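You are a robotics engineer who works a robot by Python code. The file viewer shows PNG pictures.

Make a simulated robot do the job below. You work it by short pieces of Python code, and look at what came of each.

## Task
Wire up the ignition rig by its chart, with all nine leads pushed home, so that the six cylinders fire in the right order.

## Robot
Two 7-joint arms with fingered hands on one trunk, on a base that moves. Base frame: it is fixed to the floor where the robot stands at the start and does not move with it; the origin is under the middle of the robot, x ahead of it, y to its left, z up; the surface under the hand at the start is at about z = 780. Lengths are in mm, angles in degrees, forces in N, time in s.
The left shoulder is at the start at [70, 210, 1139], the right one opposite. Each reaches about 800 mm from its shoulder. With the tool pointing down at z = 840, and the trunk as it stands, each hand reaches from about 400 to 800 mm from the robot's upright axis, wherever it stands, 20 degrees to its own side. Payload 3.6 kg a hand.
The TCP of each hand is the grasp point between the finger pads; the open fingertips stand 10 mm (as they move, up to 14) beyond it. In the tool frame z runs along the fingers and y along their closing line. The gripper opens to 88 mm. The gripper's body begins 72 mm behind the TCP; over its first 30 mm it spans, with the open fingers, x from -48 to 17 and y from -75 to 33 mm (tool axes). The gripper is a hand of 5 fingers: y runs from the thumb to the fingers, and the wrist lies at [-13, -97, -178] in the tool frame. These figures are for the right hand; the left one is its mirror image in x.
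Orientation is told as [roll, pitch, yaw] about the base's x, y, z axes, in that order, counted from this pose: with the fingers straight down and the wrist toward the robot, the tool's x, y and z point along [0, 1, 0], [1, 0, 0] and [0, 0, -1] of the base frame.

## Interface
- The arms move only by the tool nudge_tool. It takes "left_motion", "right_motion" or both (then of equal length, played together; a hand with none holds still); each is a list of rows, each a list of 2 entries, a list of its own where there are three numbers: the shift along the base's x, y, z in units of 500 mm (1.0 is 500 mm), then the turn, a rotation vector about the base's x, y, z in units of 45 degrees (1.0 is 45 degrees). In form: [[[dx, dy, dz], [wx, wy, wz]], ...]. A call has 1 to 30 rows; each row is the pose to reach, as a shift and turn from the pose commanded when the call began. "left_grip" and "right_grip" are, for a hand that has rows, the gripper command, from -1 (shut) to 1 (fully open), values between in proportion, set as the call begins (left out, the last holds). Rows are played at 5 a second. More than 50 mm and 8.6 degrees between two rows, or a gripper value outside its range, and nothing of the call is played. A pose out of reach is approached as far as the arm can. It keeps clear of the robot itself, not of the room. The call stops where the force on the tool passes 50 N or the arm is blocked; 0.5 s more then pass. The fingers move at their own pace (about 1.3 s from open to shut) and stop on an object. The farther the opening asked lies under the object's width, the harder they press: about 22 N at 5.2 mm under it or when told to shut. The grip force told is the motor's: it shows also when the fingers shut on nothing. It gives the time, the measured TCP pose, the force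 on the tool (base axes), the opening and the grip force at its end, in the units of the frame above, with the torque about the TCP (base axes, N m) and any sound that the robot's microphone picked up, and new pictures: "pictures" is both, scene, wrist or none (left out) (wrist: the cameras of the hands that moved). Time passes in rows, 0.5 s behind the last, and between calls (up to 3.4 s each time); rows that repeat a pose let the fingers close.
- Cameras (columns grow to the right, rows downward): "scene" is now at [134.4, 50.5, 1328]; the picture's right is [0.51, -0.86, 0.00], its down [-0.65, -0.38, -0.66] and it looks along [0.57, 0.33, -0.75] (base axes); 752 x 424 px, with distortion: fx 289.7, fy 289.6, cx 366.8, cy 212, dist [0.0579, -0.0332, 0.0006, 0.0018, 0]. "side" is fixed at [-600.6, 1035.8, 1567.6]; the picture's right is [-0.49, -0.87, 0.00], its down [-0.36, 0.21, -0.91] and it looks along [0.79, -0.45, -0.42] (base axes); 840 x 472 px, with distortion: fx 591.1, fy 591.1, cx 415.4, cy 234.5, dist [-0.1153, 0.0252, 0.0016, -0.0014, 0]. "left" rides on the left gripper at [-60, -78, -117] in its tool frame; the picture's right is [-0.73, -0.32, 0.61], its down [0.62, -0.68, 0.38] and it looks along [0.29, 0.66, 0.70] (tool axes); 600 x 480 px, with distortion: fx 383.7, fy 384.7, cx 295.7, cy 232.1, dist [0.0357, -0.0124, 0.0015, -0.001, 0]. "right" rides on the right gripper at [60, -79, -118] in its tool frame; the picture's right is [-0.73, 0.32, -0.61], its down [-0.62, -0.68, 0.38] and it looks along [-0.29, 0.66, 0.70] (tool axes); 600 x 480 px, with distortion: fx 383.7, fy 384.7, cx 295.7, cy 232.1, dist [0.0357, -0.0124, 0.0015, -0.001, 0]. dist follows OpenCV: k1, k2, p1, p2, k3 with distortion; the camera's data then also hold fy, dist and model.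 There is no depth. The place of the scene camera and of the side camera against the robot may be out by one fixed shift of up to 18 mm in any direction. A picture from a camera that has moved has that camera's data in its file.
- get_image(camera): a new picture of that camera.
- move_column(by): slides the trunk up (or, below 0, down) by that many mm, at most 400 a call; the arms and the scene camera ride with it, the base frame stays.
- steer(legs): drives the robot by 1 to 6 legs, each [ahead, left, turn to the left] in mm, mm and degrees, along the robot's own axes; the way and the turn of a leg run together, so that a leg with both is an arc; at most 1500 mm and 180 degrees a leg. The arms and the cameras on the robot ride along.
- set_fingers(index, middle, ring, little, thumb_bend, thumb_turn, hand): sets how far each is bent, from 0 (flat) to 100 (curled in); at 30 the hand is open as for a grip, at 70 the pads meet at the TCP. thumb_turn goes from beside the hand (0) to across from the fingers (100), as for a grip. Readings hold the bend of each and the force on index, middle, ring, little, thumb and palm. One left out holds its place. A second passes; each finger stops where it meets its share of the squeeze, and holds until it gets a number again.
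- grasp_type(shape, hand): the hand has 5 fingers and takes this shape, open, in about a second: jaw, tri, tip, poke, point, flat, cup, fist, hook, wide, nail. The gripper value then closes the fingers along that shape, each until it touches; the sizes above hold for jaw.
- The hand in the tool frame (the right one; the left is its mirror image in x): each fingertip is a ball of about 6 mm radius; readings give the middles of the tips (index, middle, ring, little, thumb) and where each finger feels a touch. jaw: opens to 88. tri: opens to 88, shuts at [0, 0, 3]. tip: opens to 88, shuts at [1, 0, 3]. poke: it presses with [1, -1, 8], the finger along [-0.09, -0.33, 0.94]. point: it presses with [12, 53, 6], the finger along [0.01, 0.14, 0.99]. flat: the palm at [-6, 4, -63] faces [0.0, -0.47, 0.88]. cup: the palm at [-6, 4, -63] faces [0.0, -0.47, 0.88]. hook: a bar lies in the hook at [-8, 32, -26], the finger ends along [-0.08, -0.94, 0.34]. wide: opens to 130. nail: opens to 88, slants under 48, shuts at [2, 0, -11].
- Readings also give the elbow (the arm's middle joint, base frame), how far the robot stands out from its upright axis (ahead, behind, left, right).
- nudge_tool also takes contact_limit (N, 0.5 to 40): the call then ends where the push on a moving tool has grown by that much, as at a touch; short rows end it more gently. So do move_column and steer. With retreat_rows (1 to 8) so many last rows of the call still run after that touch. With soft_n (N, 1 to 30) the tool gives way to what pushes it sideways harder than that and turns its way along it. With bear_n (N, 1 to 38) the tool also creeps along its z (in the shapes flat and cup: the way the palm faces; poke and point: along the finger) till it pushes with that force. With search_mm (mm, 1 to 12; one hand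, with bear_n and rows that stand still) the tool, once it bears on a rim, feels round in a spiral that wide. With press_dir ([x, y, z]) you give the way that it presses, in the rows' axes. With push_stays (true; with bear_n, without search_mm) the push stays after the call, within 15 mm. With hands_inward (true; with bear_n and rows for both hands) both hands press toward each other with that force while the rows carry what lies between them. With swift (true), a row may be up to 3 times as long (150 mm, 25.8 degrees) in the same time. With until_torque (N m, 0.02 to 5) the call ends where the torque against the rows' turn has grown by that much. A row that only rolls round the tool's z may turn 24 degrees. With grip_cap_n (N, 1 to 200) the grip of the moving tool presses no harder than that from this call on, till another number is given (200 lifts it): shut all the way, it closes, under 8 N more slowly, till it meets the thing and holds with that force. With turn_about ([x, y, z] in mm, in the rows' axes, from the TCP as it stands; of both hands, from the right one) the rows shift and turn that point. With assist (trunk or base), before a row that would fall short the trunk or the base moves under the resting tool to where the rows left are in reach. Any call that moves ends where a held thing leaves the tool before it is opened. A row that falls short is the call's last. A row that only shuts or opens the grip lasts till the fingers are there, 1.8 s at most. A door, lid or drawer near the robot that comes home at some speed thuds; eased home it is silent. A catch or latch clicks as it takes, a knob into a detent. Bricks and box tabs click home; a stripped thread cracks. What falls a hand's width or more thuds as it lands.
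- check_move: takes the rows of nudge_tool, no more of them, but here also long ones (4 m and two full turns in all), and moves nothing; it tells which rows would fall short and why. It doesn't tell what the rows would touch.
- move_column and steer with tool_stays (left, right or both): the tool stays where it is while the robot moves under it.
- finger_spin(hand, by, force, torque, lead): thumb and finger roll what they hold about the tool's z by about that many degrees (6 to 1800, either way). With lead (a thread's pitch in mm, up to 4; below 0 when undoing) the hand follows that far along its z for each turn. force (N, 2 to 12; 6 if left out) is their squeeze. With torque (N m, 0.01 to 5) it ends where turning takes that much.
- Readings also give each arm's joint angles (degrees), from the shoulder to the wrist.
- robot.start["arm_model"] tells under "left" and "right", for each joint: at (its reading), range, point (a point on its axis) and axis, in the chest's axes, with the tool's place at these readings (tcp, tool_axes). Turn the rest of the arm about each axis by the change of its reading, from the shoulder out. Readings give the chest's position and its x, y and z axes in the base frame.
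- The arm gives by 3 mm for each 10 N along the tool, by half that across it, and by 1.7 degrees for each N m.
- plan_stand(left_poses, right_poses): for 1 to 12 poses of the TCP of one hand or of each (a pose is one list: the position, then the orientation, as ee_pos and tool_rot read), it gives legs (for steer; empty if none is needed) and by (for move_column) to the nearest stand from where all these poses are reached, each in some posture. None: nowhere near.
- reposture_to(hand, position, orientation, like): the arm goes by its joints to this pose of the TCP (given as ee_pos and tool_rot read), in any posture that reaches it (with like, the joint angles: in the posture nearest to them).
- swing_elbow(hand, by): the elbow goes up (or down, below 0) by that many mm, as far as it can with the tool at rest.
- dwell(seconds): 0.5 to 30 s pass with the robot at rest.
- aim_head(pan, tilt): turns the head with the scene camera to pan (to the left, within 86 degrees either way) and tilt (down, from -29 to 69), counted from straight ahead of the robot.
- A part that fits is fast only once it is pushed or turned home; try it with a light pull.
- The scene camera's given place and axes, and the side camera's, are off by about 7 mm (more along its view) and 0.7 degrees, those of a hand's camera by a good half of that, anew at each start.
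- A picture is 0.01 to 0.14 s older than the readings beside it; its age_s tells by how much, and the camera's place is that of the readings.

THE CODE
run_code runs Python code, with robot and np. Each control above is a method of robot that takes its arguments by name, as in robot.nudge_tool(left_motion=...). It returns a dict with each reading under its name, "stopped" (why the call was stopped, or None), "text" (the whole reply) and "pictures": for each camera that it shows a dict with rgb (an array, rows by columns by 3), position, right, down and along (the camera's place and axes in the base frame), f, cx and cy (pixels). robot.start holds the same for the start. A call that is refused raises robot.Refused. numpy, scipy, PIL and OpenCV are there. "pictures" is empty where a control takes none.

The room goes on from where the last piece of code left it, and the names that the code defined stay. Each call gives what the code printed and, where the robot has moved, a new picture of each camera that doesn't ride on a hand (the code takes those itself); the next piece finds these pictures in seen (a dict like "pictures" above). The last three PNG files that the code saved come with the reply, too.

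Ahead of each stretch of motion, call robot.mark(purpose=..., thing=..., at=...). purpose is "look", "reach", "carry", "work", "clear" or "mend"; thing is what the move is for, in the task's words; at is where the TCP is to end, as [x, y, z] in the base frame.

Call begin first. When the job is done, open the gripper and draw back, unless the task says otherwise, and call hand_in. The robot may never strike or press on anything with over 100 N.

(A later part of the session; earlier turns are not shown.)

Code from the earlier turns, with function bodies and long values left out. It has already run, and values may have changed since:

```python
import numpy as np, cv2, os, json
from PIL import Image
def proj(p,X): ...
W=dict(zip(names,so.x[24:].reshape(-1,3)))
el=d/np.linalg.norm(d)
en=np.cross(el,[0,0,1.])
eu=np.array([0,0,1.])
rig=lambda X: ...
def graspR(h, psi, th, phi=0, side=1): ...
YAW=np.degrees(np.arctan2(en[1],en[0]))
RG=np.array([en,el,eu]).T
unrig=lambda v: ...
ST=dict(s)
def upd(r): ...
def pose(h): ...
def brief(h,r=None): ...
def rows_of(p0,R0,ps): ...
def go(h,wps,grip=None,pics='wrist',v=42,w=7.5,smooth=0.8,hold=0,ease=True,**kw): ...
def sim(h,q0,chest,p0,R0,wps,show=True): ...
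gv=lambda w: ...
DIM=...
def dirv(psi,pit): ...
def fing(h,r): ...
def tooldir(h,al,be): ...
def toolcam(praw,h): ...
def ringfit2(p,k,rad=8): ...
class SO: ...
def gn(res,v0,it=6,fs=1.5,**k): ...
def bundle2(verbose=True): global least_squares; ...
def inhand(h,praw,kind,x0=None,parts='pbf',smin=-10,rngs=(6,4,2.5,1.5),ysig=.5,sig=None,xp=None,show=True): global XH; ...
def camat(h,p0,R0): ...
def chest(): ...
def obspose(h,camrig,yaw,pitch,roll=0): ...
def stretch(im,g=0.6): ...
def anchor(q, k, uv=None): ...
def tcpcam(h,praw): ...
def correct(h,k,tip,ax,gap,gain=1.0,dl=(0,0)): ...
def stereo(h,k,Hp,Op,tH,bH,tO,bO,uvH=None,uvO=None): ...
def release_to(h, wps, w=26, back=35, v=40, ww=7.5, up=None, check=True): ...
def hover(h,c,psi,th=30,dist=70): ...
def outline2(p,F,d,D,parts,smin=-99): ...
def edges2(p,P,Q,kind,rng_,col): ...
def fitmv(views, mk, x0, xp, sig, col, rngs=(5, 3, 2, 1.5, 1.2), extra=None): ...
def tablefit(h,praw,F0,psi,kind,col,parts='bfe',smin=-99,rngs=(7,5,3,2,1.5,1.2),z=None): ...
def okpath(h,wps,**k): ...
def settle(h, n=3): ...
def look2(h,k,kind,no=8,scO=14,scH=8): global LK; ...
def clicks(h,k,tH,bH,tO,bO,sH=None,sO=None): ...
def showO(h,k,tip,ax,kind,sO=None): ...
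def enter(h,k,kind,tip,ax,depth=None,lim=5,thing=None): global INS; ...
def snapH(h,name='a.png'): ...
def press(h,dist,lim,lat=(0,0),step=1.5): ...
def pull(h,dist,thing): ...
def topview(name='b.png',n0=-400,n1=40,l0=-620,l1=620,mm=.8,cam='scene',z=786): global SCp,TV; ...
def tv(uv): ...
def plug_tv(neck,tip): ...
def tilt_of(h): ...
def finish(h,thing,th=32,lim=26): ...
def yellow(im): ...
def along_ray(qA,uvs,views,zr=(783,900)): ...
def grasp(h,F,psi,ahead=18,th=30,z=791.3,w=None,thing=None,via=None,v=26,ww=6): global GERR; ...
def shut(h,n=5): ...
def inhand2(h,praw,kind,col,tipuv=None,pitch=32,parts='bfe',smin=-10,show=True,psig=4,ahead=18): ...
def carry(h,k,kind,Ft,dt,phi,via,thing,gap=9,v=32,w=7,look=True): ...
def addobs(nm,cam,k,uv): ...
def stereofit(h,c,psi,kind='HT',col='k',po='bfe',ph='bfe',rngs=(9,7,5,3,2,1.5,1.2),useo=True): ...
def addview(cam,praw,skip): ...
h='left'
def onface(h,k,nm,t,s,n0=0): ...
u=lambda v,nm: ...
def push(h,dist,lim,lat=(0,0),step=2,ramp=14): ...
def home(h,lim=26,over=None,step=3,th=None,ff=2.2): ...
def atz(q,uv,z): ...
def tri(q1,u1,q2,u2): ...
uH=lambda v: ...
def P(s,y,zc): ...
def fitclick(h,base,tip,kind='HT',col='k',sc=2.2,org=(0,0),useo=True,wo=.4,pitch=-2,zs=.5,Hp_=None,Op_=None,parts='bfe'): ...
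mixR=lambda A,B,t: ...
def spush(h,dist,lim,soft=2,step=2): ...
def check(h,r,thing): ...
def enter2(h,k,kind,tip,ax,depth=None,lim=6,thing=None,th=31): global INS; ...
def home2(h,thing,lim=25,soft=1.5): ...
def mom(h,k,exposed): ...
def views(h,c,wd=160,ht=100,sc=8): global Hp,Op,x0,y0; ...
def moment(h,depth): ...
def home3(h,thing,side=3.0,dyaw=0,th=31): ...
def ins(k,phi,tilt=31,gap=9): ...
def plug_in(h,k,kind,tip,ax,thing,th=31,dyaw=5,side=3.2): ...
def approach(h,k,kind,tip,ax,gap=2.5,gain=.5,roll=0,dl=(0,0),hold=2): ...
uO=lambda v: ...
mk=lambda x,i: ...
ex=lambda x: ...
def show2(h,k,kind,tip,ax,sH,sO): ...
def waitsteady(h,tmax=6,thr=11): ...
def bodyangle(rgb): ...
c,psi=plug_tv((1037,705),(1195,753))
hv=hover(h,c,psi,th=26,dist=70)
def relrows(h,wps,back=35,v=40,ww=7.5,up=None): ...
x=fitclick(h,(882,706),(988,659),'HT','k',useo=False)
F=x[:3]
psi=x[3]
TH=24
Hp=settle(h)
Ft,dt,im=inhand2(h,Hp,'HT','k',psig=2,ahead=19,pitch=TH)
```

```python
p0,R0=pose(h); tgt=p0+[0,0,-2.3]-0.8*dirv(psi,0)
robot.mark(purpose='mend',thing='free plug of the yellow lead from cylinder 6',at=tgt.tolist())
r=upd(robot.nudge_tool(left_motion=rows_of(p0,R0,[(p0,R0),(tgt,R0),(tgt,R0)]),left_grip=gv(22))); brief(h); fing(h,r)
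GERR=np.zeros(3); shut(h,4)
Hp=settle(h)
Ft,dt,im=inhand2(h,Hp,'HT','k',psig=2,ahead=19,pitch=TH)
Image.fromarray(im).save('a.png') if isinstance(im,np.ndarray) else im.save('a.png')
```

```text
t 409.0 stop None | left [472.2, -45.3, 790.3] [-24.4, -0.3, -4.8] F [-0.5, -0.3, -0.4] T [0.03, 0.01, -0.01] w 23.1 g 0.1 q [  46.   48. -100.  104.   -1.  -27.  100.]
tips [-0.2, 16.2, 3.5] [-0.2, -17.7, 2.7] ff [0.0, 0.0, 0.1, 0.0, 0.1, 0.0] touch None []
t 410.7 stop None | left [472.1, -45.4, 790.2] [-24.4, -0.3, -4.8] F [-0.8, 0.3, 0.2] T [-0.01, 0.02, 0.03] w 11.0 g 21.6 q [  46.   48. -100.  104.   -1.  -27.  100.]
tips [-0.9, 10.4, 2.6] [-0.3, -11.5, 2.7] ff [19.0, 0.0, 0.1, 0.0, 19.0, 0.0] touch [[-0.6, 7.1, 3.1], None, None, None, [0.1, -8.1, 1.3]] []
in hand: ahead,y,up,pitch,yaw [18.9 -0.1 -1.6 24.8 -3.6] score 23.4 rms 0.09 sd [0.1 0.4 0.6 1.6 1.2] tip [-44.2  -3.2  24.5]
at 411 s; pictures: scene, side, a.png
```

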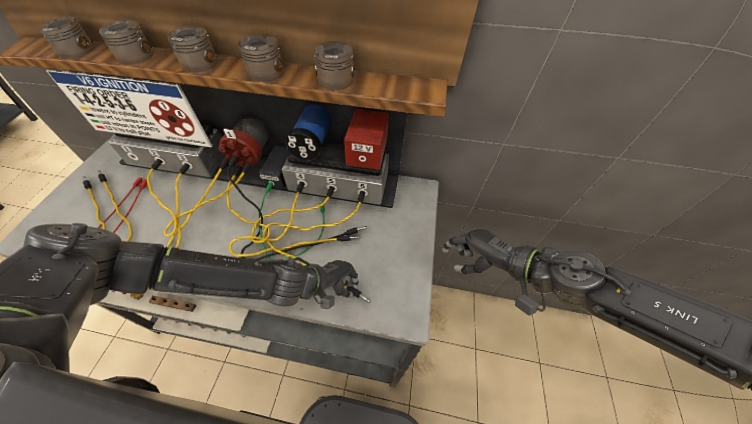

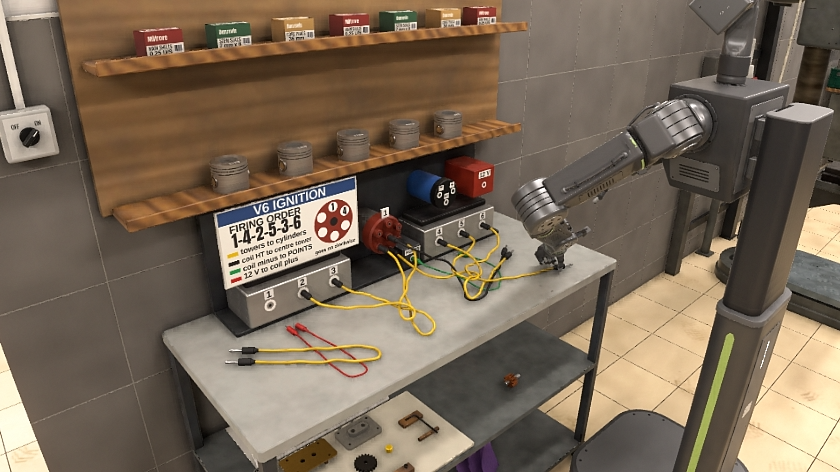

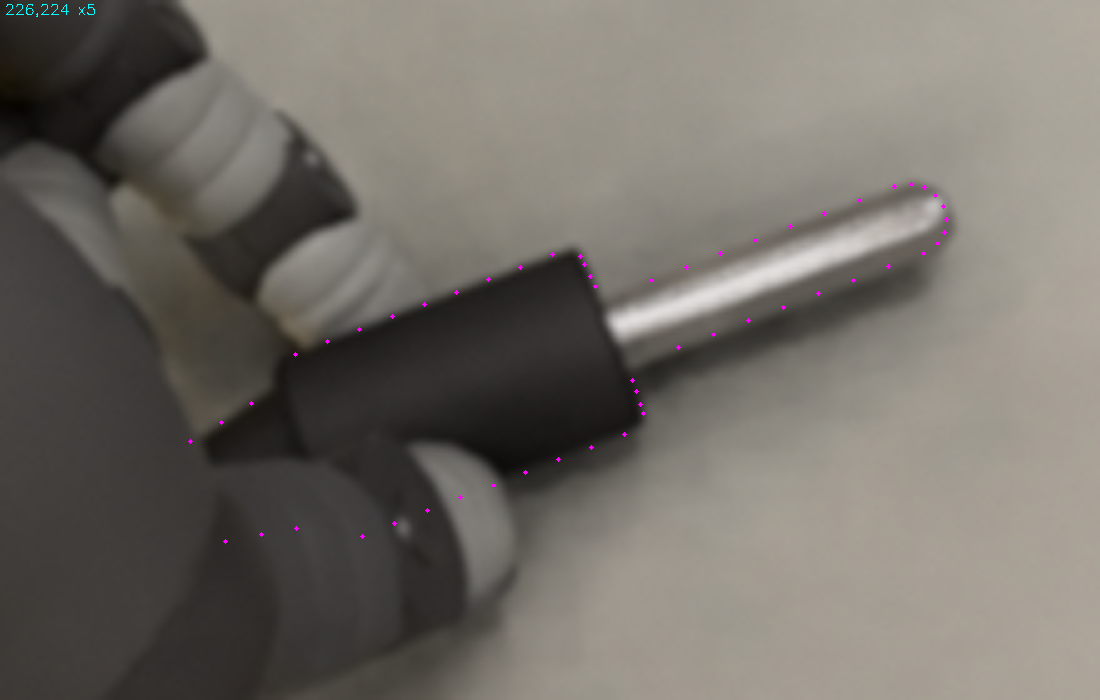

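```python
def carry2(h,k,kind,ahead,pt,yw,tilt,phi,via,thing,gap=11,v=34,w=7,dyaw=0,dry=False):
    # pt,yw: the pitch and yaw that the plug is expected to take in the pinch; tilt: the hand's tilt
    p0,R0=pose(h); sx=1 if h=='right' else -1; d=tooldir(h,pt,yw); Ri=graspR(h,YAW+dyaw,tilt,phi*sx)
    tipt=np.array([.5*sx,0,3.6])+(ahead+DIM[kind]['lp'])*d; pp=W[k]-gap*en-Ri@tipt
    wps=via(p0,R0,pp,Ri)+[(pp-20*en,Ri),(pp,Ri)]
    n,t=okpath(h,wps+[(pp+(gap+DIM[kind]['lp']+12)*en,Ri)],v=v,w=w)
    if dry or not t.startswith('every'):
        print(n,t); sim(h,ST[h+'_joint angles'],chest(),p0,R0,wps); return None,None
    robot.mark(purpose='carry',thing=thing,at=pp.tolist())
    r=go(h,wps,v=v,w=w,hold=1,pics='none'); fing(h,r); return look2(h,k,kind)
via=lambda p0,R0,pp,Ri:[(p0+[0,0,45]+8*el,R0),(unrig([-275,-290,890]),mixR(R0,Ri,.3)),(unrig([-245,-130,945]),mixR(R0,Ri,.72)),(unrig([-160,10,940]),Ri)]
carry2(h,'T6','HT',19,12,-2,21,12,via,'yellow lead from cylinder 6 to tower 6',dry=True)
```

```text
25 every row is in reach
[-267.9 -382.9  835.2] err 0.0 worst 0.0 margin 31 [ 35.  53. -82. 113.  17. -32.  76.] elbow [ 191.  436. -167.]
[-275. -290.  890.] err 0.0 worst 0.0 margin 16 [ 10.  66. -52. 128.  14. -44.  91.] elbow [ 112.  480. -138.]
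[-245. -130.  945.] err 0.0 worst 0.0 margin 7 [  2.  76. -29. 129.  26. -74. 131.] elbow [ 96. 502. -88.]
[-160.   10.  940.] err 0.0 worst 0.0 margin 9 [ 36.  73. -53.  96.  42. -72. 128.] elbow [149. 495. -81.]
[-81.1  33.6 919. ] err 0.0 worst 0.0 margin 17 [ 54.  59. -67.  69.  45. -64. 118.] elbow [221. 458. -97.]
[-61.1  33.6 919. ] err 0.0 worst 0.0 margin 18 [ 57.  55. -69.  62.  46. -63. 116.] elbow [240. 445. -98.]
at 411 s; pictures: scene, side
```

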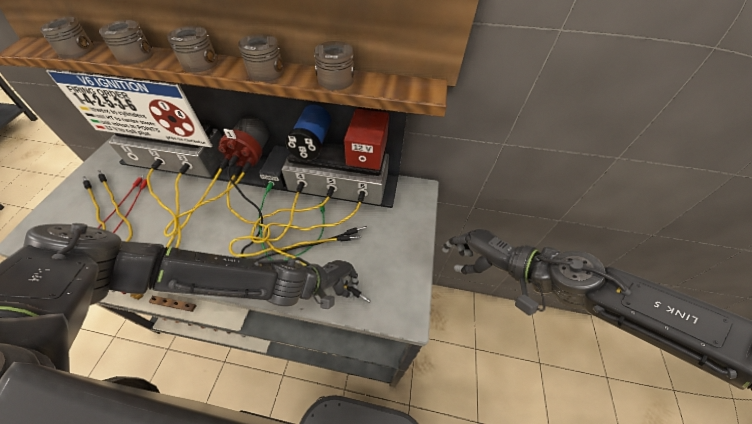

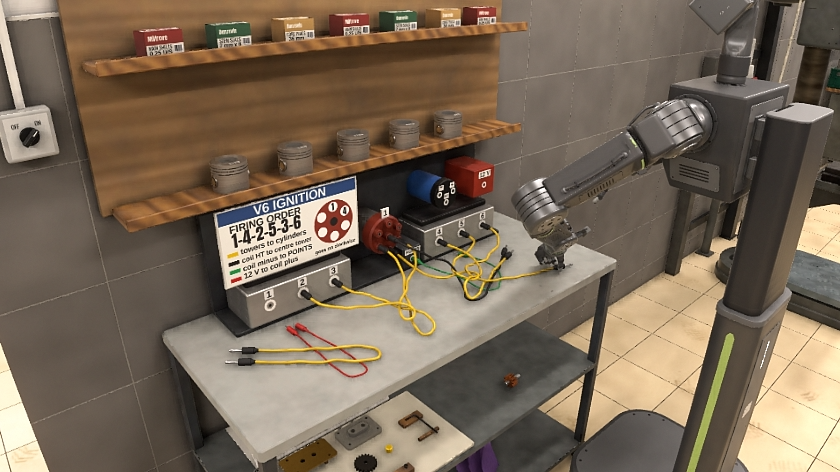

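```python
carry2(h,'T6','HT',19,10,-2,21,12,via,'yellow lead from cylinder 6 to tower 6');
```

```text
t 416.4 stop None | left [590.6, 411.9, 915.1] [-20.6, 12.2, 101.4] F [0.5, 0.3, 0.0] T [-0.05, 0.01, 0.06] w 11.0 g 22.4 q [ 63.  56. -80.  62.  50. -61. 118.]
tips [-0.9, 10.4, 2.6] [-1.1, -11.8, 0.6] ff [18.9, 0.0, 0.0, 0.0, 19.1, 0.0] touch [[-1.4, 6.7, 2.3], None, None, None, [-1.2, -7.7, 2.3]] []
at 420 s; pictures: scene, side, H.png, O.png
```

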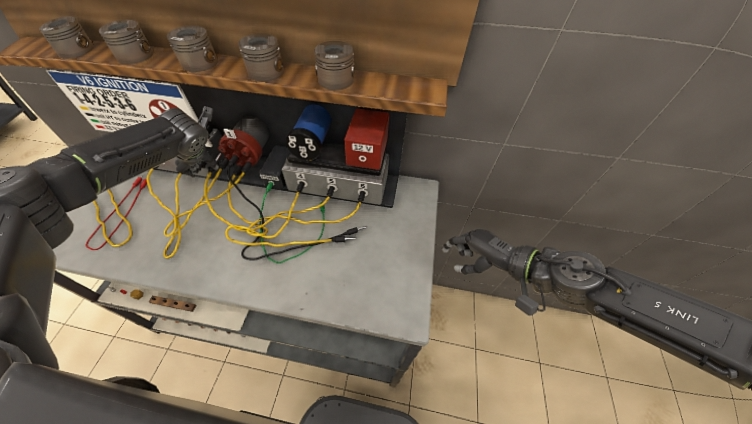

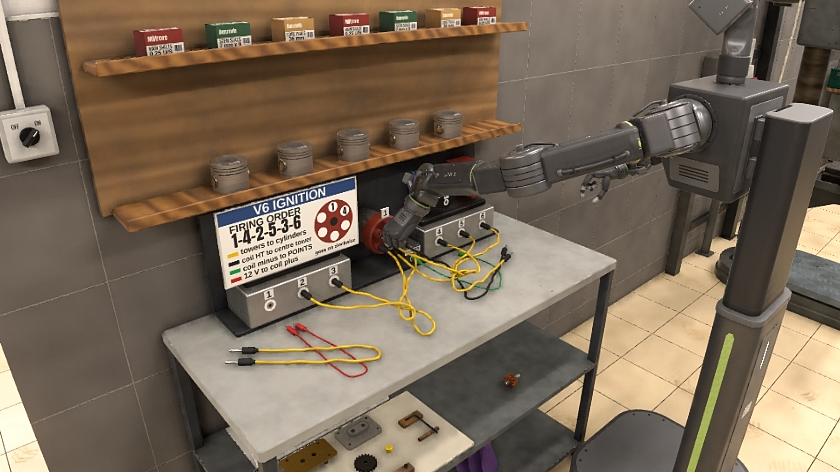

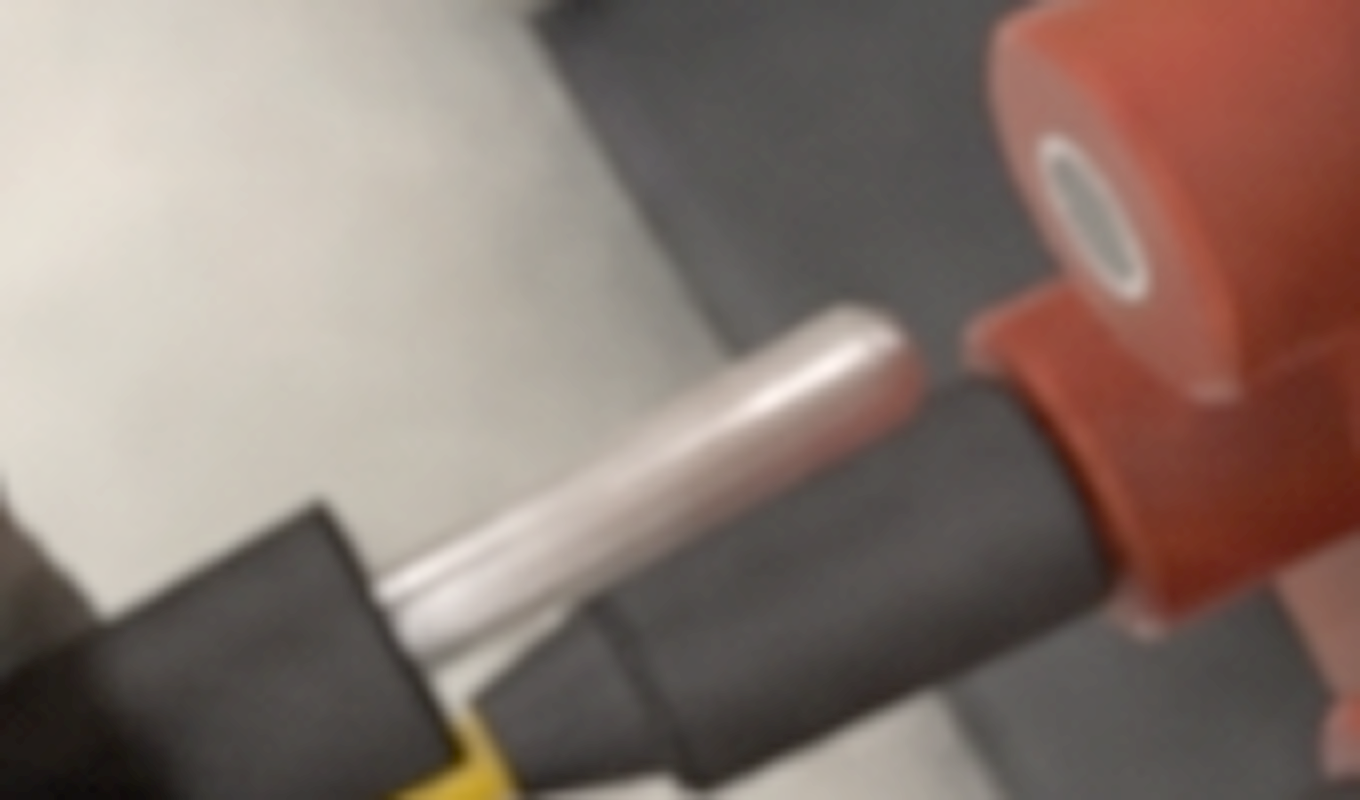

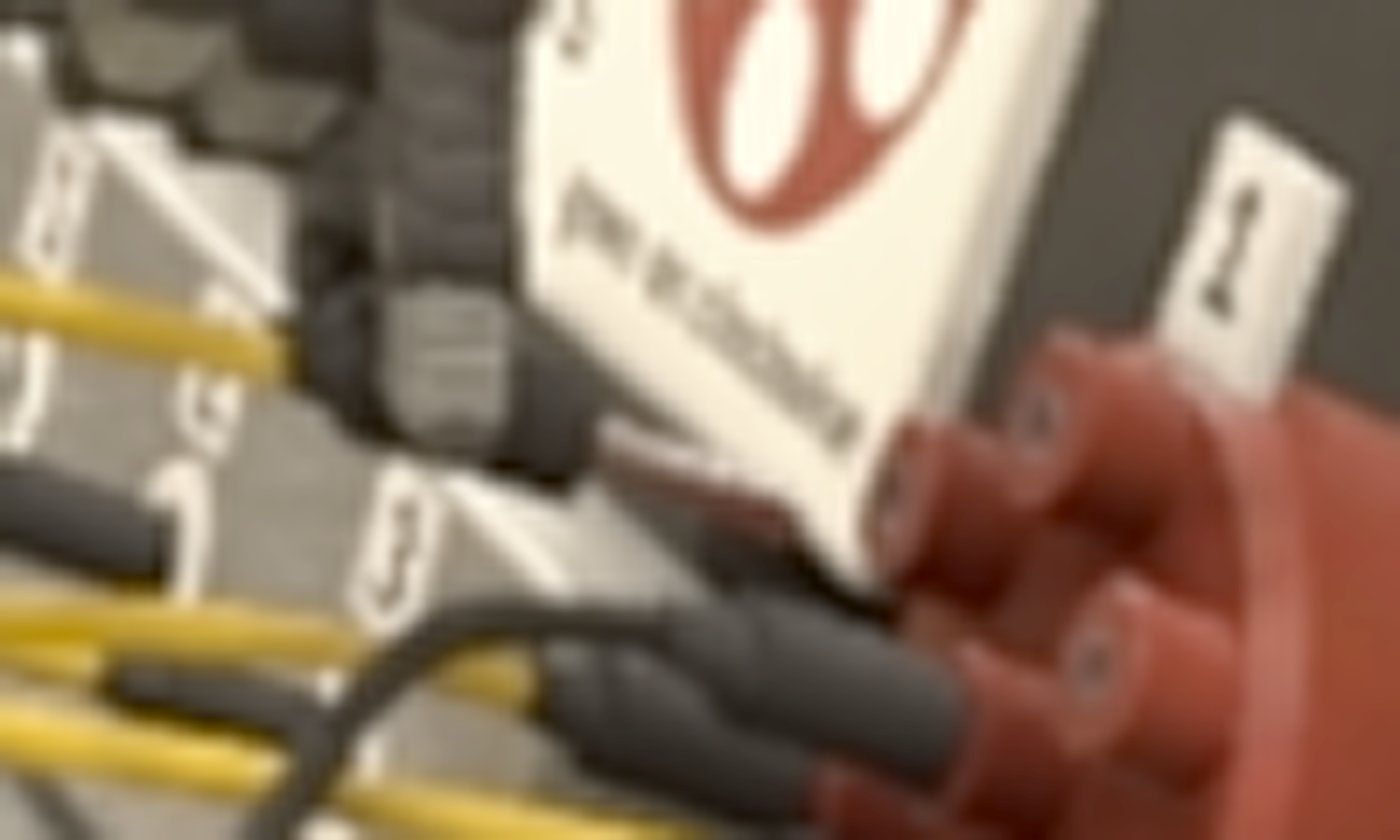

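```python
tip,ax=clicks(h,'T6',(912,336),(405,635),(802,515),(295,355),sH=(1095,216),sO=(893,497))
print(tilt_of(h))
```

```text
anchor shifts [-0.   0.4  0.1] [-0.9  0.3 -0.7] | tip-socket [-9.2  0.9 -6.3] axis l,z [2.7 4.1] obs px resid [0.3 0.1]
tool tip [-48.5  -0.4  15.9] pitch 15.9 yaw 1.9
20.568501541987505
at 420 s; pictures: none, as the robot has not moved
```

```python
robot.mark(purpose='carry',thing='yellow lead from cylinder 6 to tower 6',at=(pose(h)[0]+7*en+6*eu).tolist())
approach(h,'T6','HT',tip,ax,gap=2.8,gain=.6,dl=(.3,0));
```

```text
t 421.4 stop None | left [595.8, 413.9, 925.9] [-18.1, 12.2, 100.5] F [0.4, -0.2, 0.1] T [-0.03, 0.0, 0.0] w 10.3 g 22.1 q [ 65.  54. -79.  59.  53. -63. 112.]
tips [-0.9, 10.4, 2.6] [2.0, -10.9, 1.1] ff [19.8, 0.1, 0.0, 0.0, 20.3, 0.0] touch [[-0.1, 6.5, 3.2], None, None, None, [1.6, -6.9, 2.1]] []
tracking [-0.9  0.1  2.3]
at 425 s; pictures: scene, side, H.png, O.png
```

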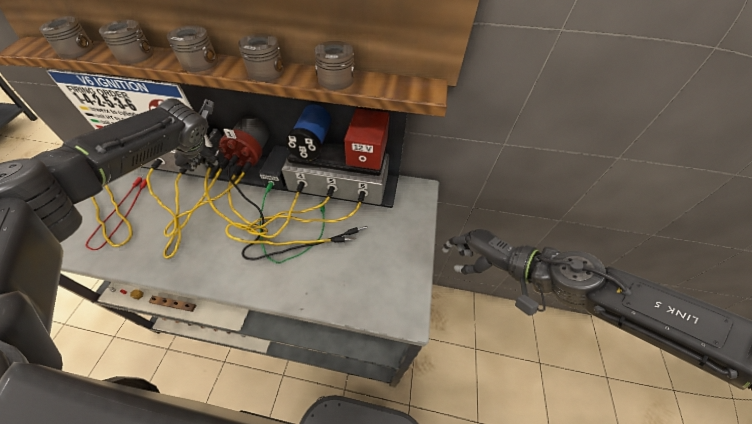

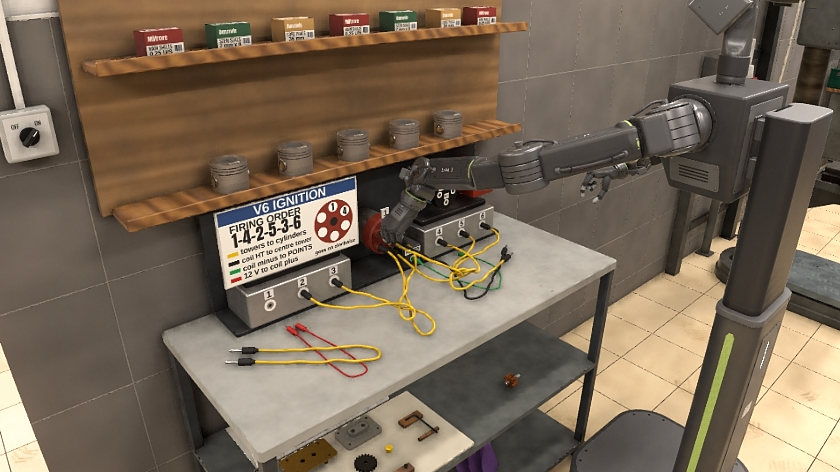

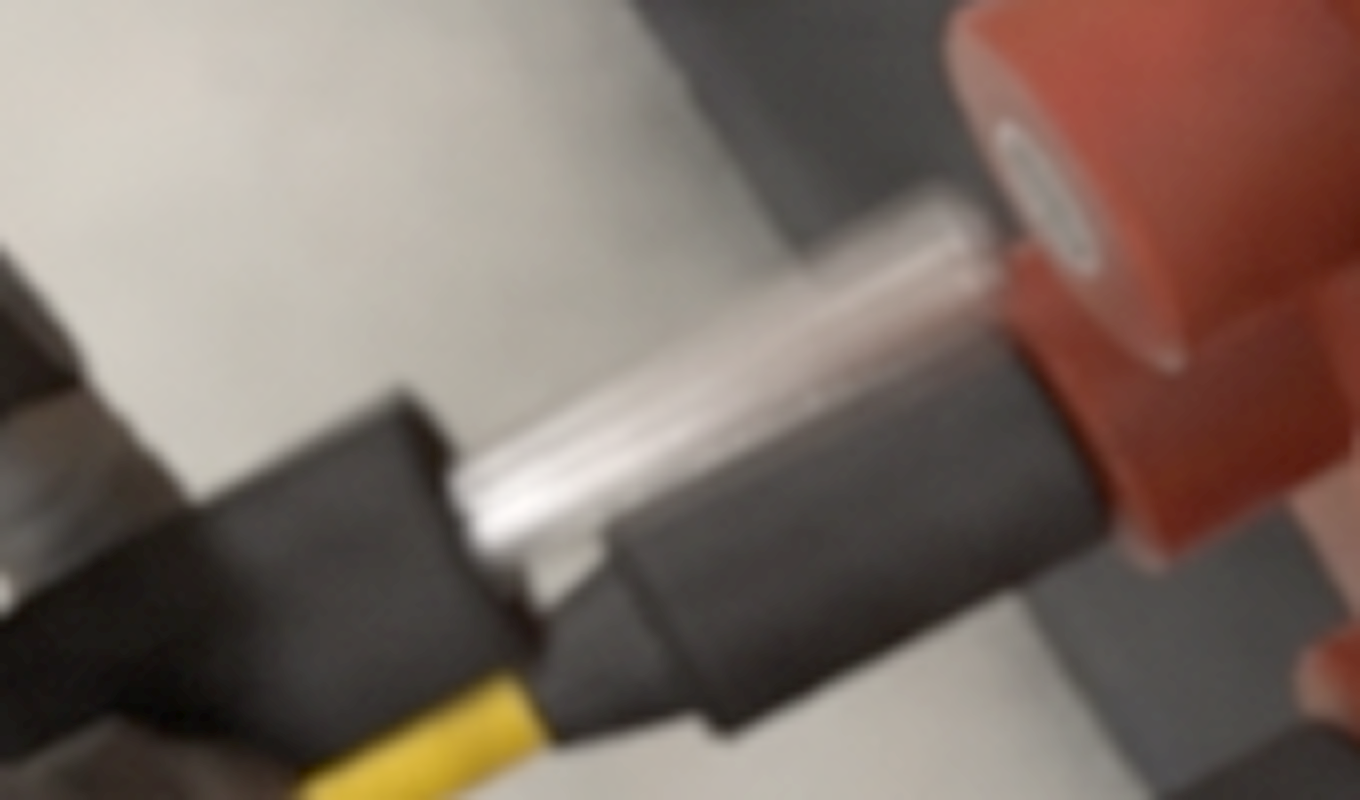

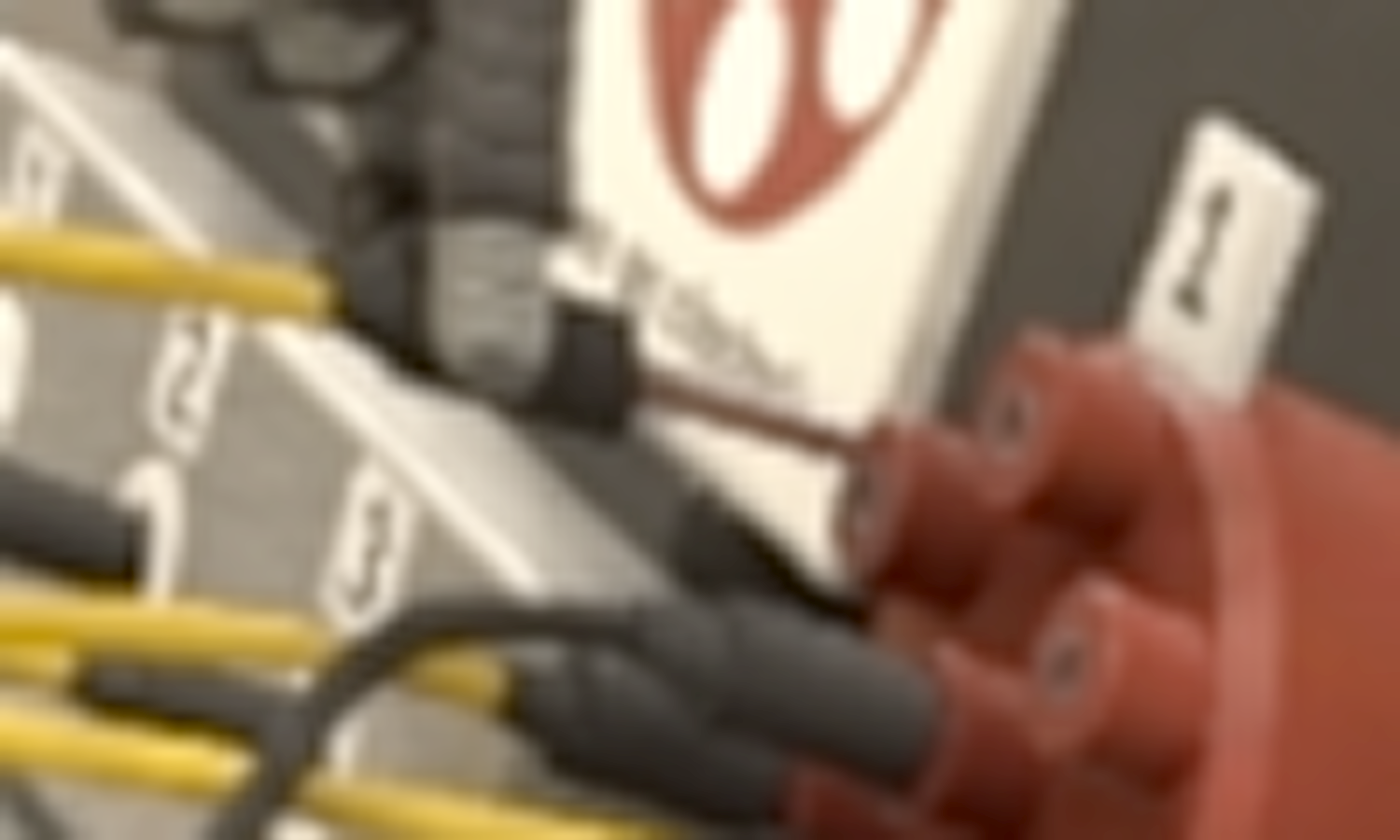

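```python
look2(h,'T6','HT');
```

```text
at 432 s; pictures: H.png, O.png
```

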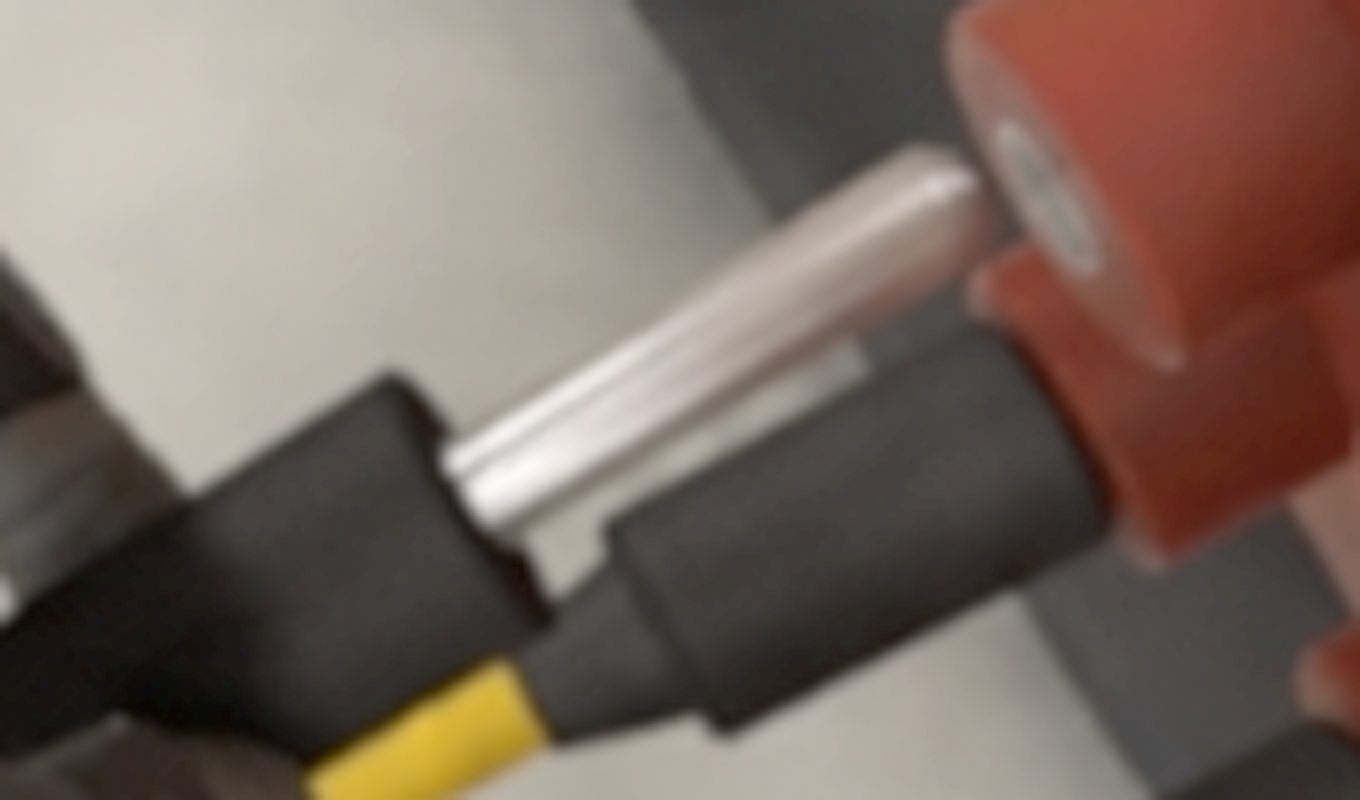

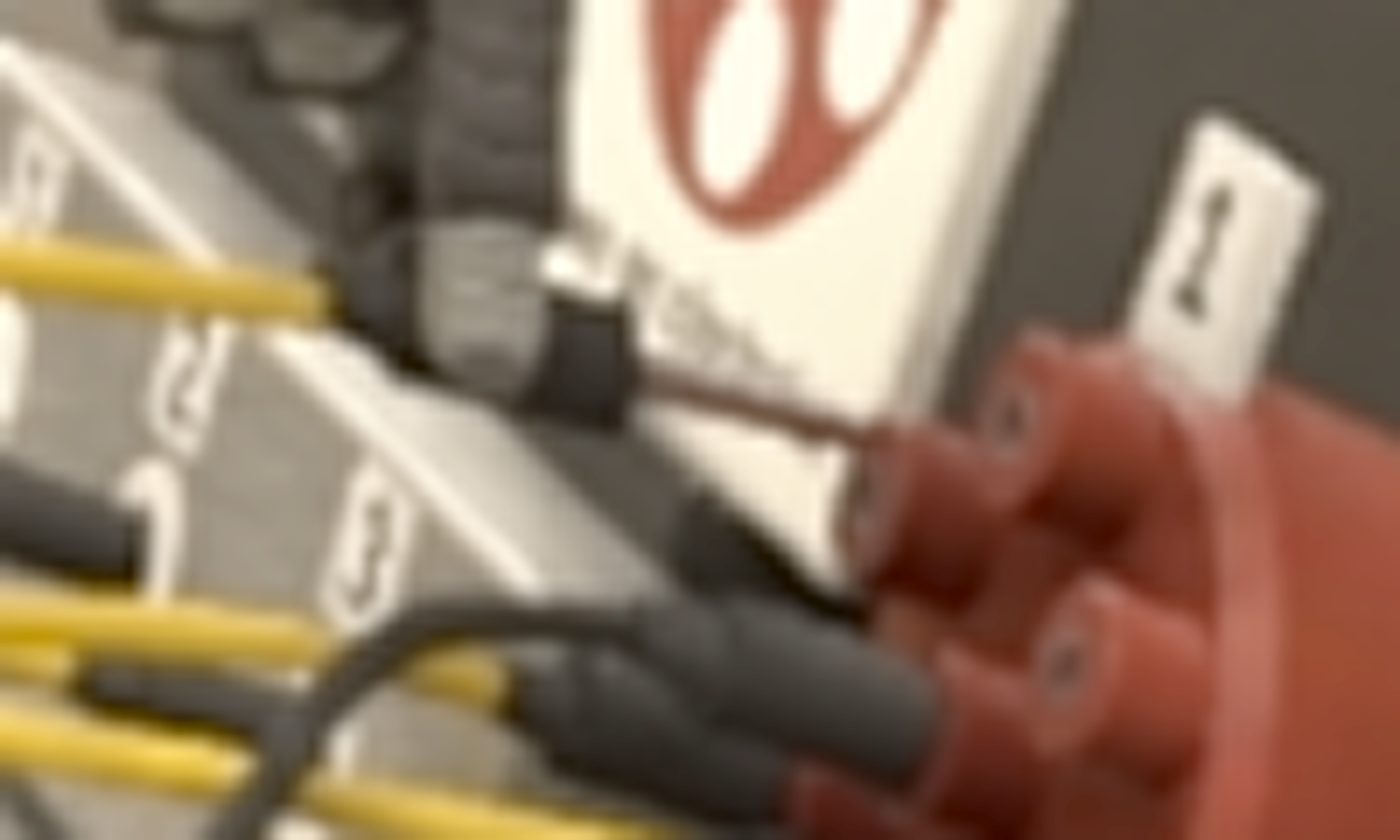

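```python
tip,ax=clicks(h,'T6',(986,182),(478,495),(865,425),(330,297),sH=(1048,197),sO=(866,497))
import time
# quick tip finder in the hand picture: the plug body's upper and lower edges against the light table
ims=[];ts=[]
for i in range(8):
    t0=time.time(); r=robot.get_image(camera=h); ims.append(r['pictures'][h]['rgb']); ts.append((r.get('time_s'),time.time()-t0))
print(ts)
ox,oy=LK['H'][1]
strip=np.vstack([np.hstack([cv2.resize(a[oy:oy+100,ox:ox+170],None,fx=2.2,fy=2.2,interpolation=cv2.INTER_CUBIC) for a in ims[j*4:j*4+4]]) for j in range(2)])
Image.fromarray(strip).save('a.png')
```

```text
anchor shifts [ 0.7 -0.6 -0. ] [ 1.1 -0.6 -0.7] | tip-socket [-3.7 -0.5  7.9] axis l,z [-0.3  9.2] obs px resid [-0.3 -0.1]
tool tip [-49.5  -1.7  10.4] pitch 8.9 yaw -1.2
[(None, 18.799020767211914), (None, 2.7550861835479736), (None, 2.608827829360962), (None, 3.2666807174682617), (None, 3.131784439086914), (None, 2.9708988666534424), (None, 2.811953544616699), (None, 2.7007689476013184)]
at 437 s; pictures: a.png
```

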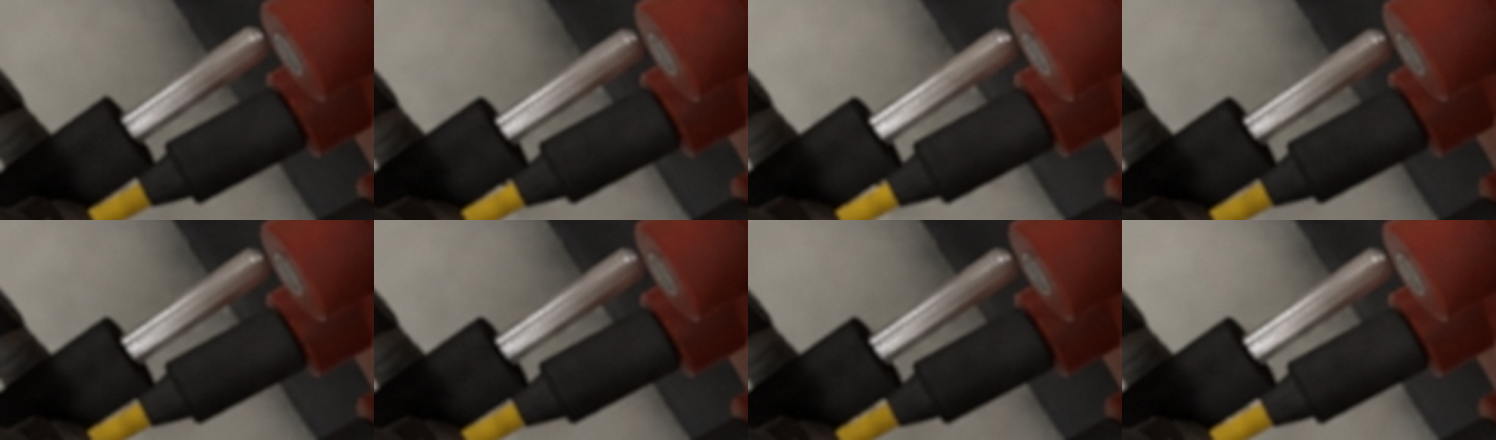

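```python
look2(h,'T6','HT',no=4);
```

```text
at 441 s; pictures: H.png, O.png
```

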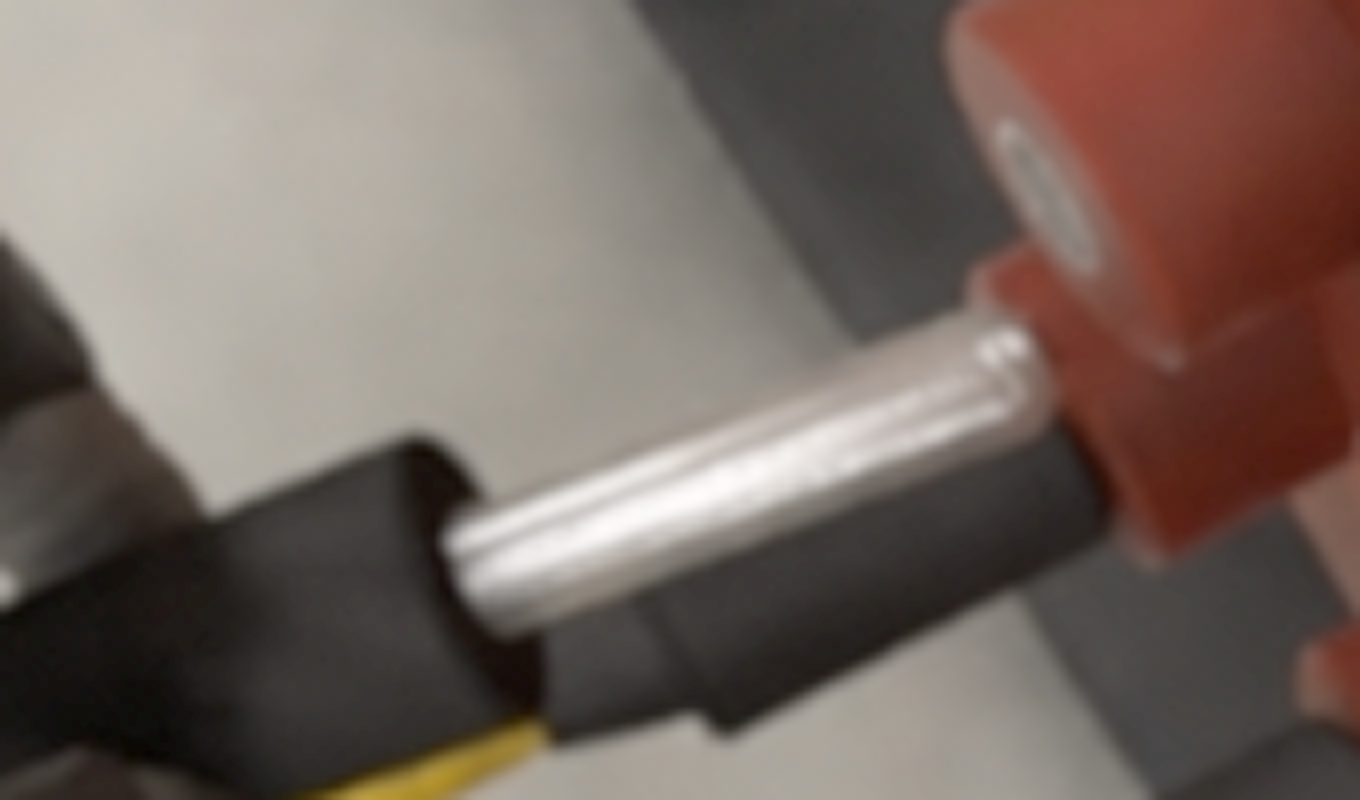

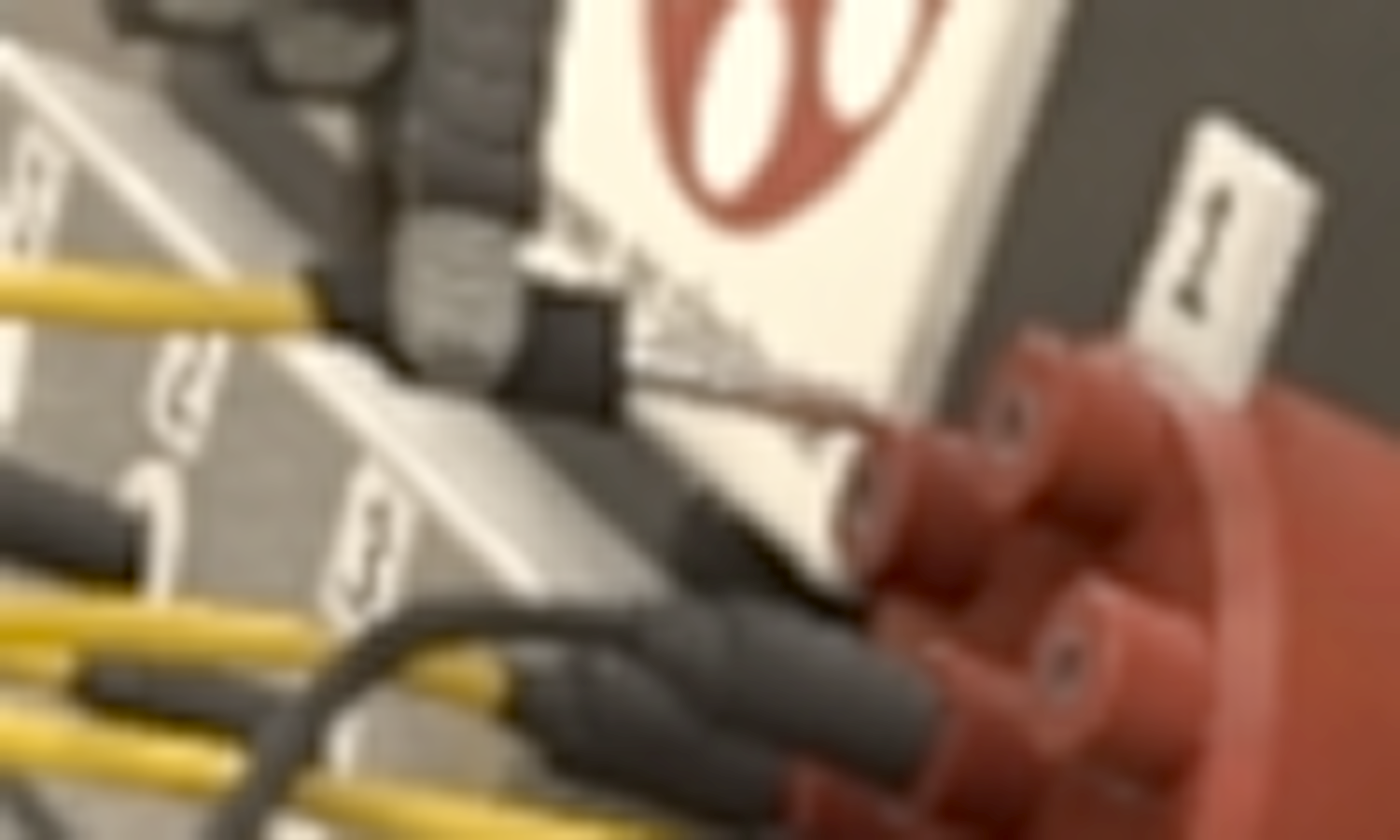

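```python
tip,ax=clicks(h,'T6',(1052,362),(480,585),(872,410),(318,310),sH=(1048,197),sO=(866,497))
```

```text
anchor shifts [ 0.7 -0.6 -0. ] [ 1.1 -0.6 -0.7] | tip-socket [ -6.7 -11.   11.5] axis l,z [-11.8  14.4] obs px resid [0.5 0.1]
tool tip [-47.3 -12.8   8.3] pitch 5.9 yaw -13.8
at 441 s; pictures: none, as the robot has not moved
```

```python
def track(h,praw,kind,col,xp,psig=1.0,yaws=(-12,-6,0,6,12),parts='bfe',smin=-12):
    q=toolcam(praw,h); D=DIM[kind]; sx=1 if h=='right' else -1; m=np.array([.5*sx,0,2.6])
    def mk(x,i=0):
        d=tooldir(h,x[3],x[4]); up=np.cross([0,1.,0],d); up*=-np.sign(up[2])/np.linalg.norm(up)
        return m+x[0]*d+np.array([0,x[1],0])+x[2]*up,d,D
    xp=np.array(xp,float); sig=np.array([2,1.2,.6,psig,15]); best=None
    for w_ in yaws:
        x0=xp+[0,0,0,0,w_]; x,rms,sd=fitmv([(q,parts,smin,1)],mk,x0,xp,sig,col,(4,2,1.2))
        P_,Q,kd=outline2(q,*mk(x),parts,smin); e,n,wt=edges2(q,P_,Q,kd,1.5,col); sc=(wt*np.exp(-.5*(((proj(q,P_)-e)*n).sum(1)/.6)**2)).sum()
        if best is None or sc>best[0]: best=(sc,x,rms,sd)
    sc,x,rms,sd=best; F_,d,_=mk(x); return x,F_+D['lp']*d,d,sc,q
for nm,pr,pt in (('LK',LK['H'][0],5.9),('ims',dict(LK['H'][0],rgb=ims[-1]),8.9)):
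    pr={k:v for k,v in pr.items() if not k.startswith('_')}
    t0=time.time(); x,tt,d,sc,q=track(h,pr,'HT','k',[19,-.5,-1.6,pt,-6]); print(nm,x,tt,sc,'px in H.png',(proj(q,tt)[0]-LK['H'][1]+.5)*8-.5,time.time()-t0)
print(262/2.2*8,35/2.2*8)
```

```text
LK [ 17.9   0.4  -2.8   6.1 -13.2] [-46.5 -10.6  10.4] 26.322980585244615 px in H.png [1031.5  351.6] 1.04414963722229
ims [19.9  1.1 -2.9  9.2  2.3] [-49.2   3.1  13.4] 26.633542998303515 px in H.png [956.3 141.4] 0.9993314743041992
952.7272727272726 127.27272727272727
at 441 s; pictures: none, as the robot has not moved
```

```python
def retrack(h,kind,col,tip,ax,ahead=19):
    # where the tip is now, from one new hand picture compared with the one that was clicked
    p0,R0=pose(h); dd=R0.T@ax; pt=np.degrees(np.arctan2(dd[2],abs(dd[0]))); yw=np.degrees(np.arcsin(dd[1]))
    ref={k:v for k,v in LK['H'][0].items() if not k.startswith('_')}
    x0_,t0_,d0_,s0_,q=track(h,ref,kind,col,[ahead,0,-2,pt,yw],yaws=(0,))
    new=dict(ref,rgb=robot.get_image(camera=h)['pictures'][h]['rgb'])
    for k_ in [k_ for k_ in new if k_.startswith('_')]: new.pop(k_)
    x1_,t1_,d1_,s1_,q=track(h,new,kind,col,x0_,yaws=(-10,-5,0,5,10))
    nrm=np.cross(dd,[0,1.,0]); v=t1_-q['position']; t1p=q['position']+v*((t0_-q['position'])@nrm)/(v@nrm)
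    dtip=R0@(t1p-t0_); L=ahead+DIM[kind]['lp']; ax2=ax*L+dtip; ax2/=np.linalg.norm(ax2)
    print('retrack: scores %.0f %.0f'%(s0_,s1_),'shift rig',RG.T@dtip,'x',x1_)
    return tip+dtip,ax2,s1_/max(s0_,1)
p0,R0=pose(h); tgt=p0+2.3*en+6*el-11.3*eu
robot.mark(purpose='carry',thing='yellow lead from cylinder 6 to tower 6',at=tgt.tolist())
r=go(h,[(tgt,R0)],v=5,w=3,hold=2,pics='none'); fing(h,r); print(RG.T@(pose(h)[0]-tgt))
look2(h,'T6','HT',no=4);
```

```text
t 441.8 stop None | left [598.6, 420.7, 914.8] [-18.1, 12.2, 100.5] F [0.5, -0.3, 0.4] T [-0.01, 0.0, 0.02] w 10.9 g 21.5 q [ 64.  52. -79.  54.  53. -60. 110.]
tips [-1.1, 8.7, 3.2] [-1.5, -11.8, 2.4] ff [18.8, 0.0, 0.1, 0.0, 18.8, 0.0] touch [[-1.1, 6.6, 4.0], None, None, None, [-2.2, -8.3, 2.5]] []
[1.8 0.1 0.2]
at 442 s; pictures: scene, side, H.png, O.png
```

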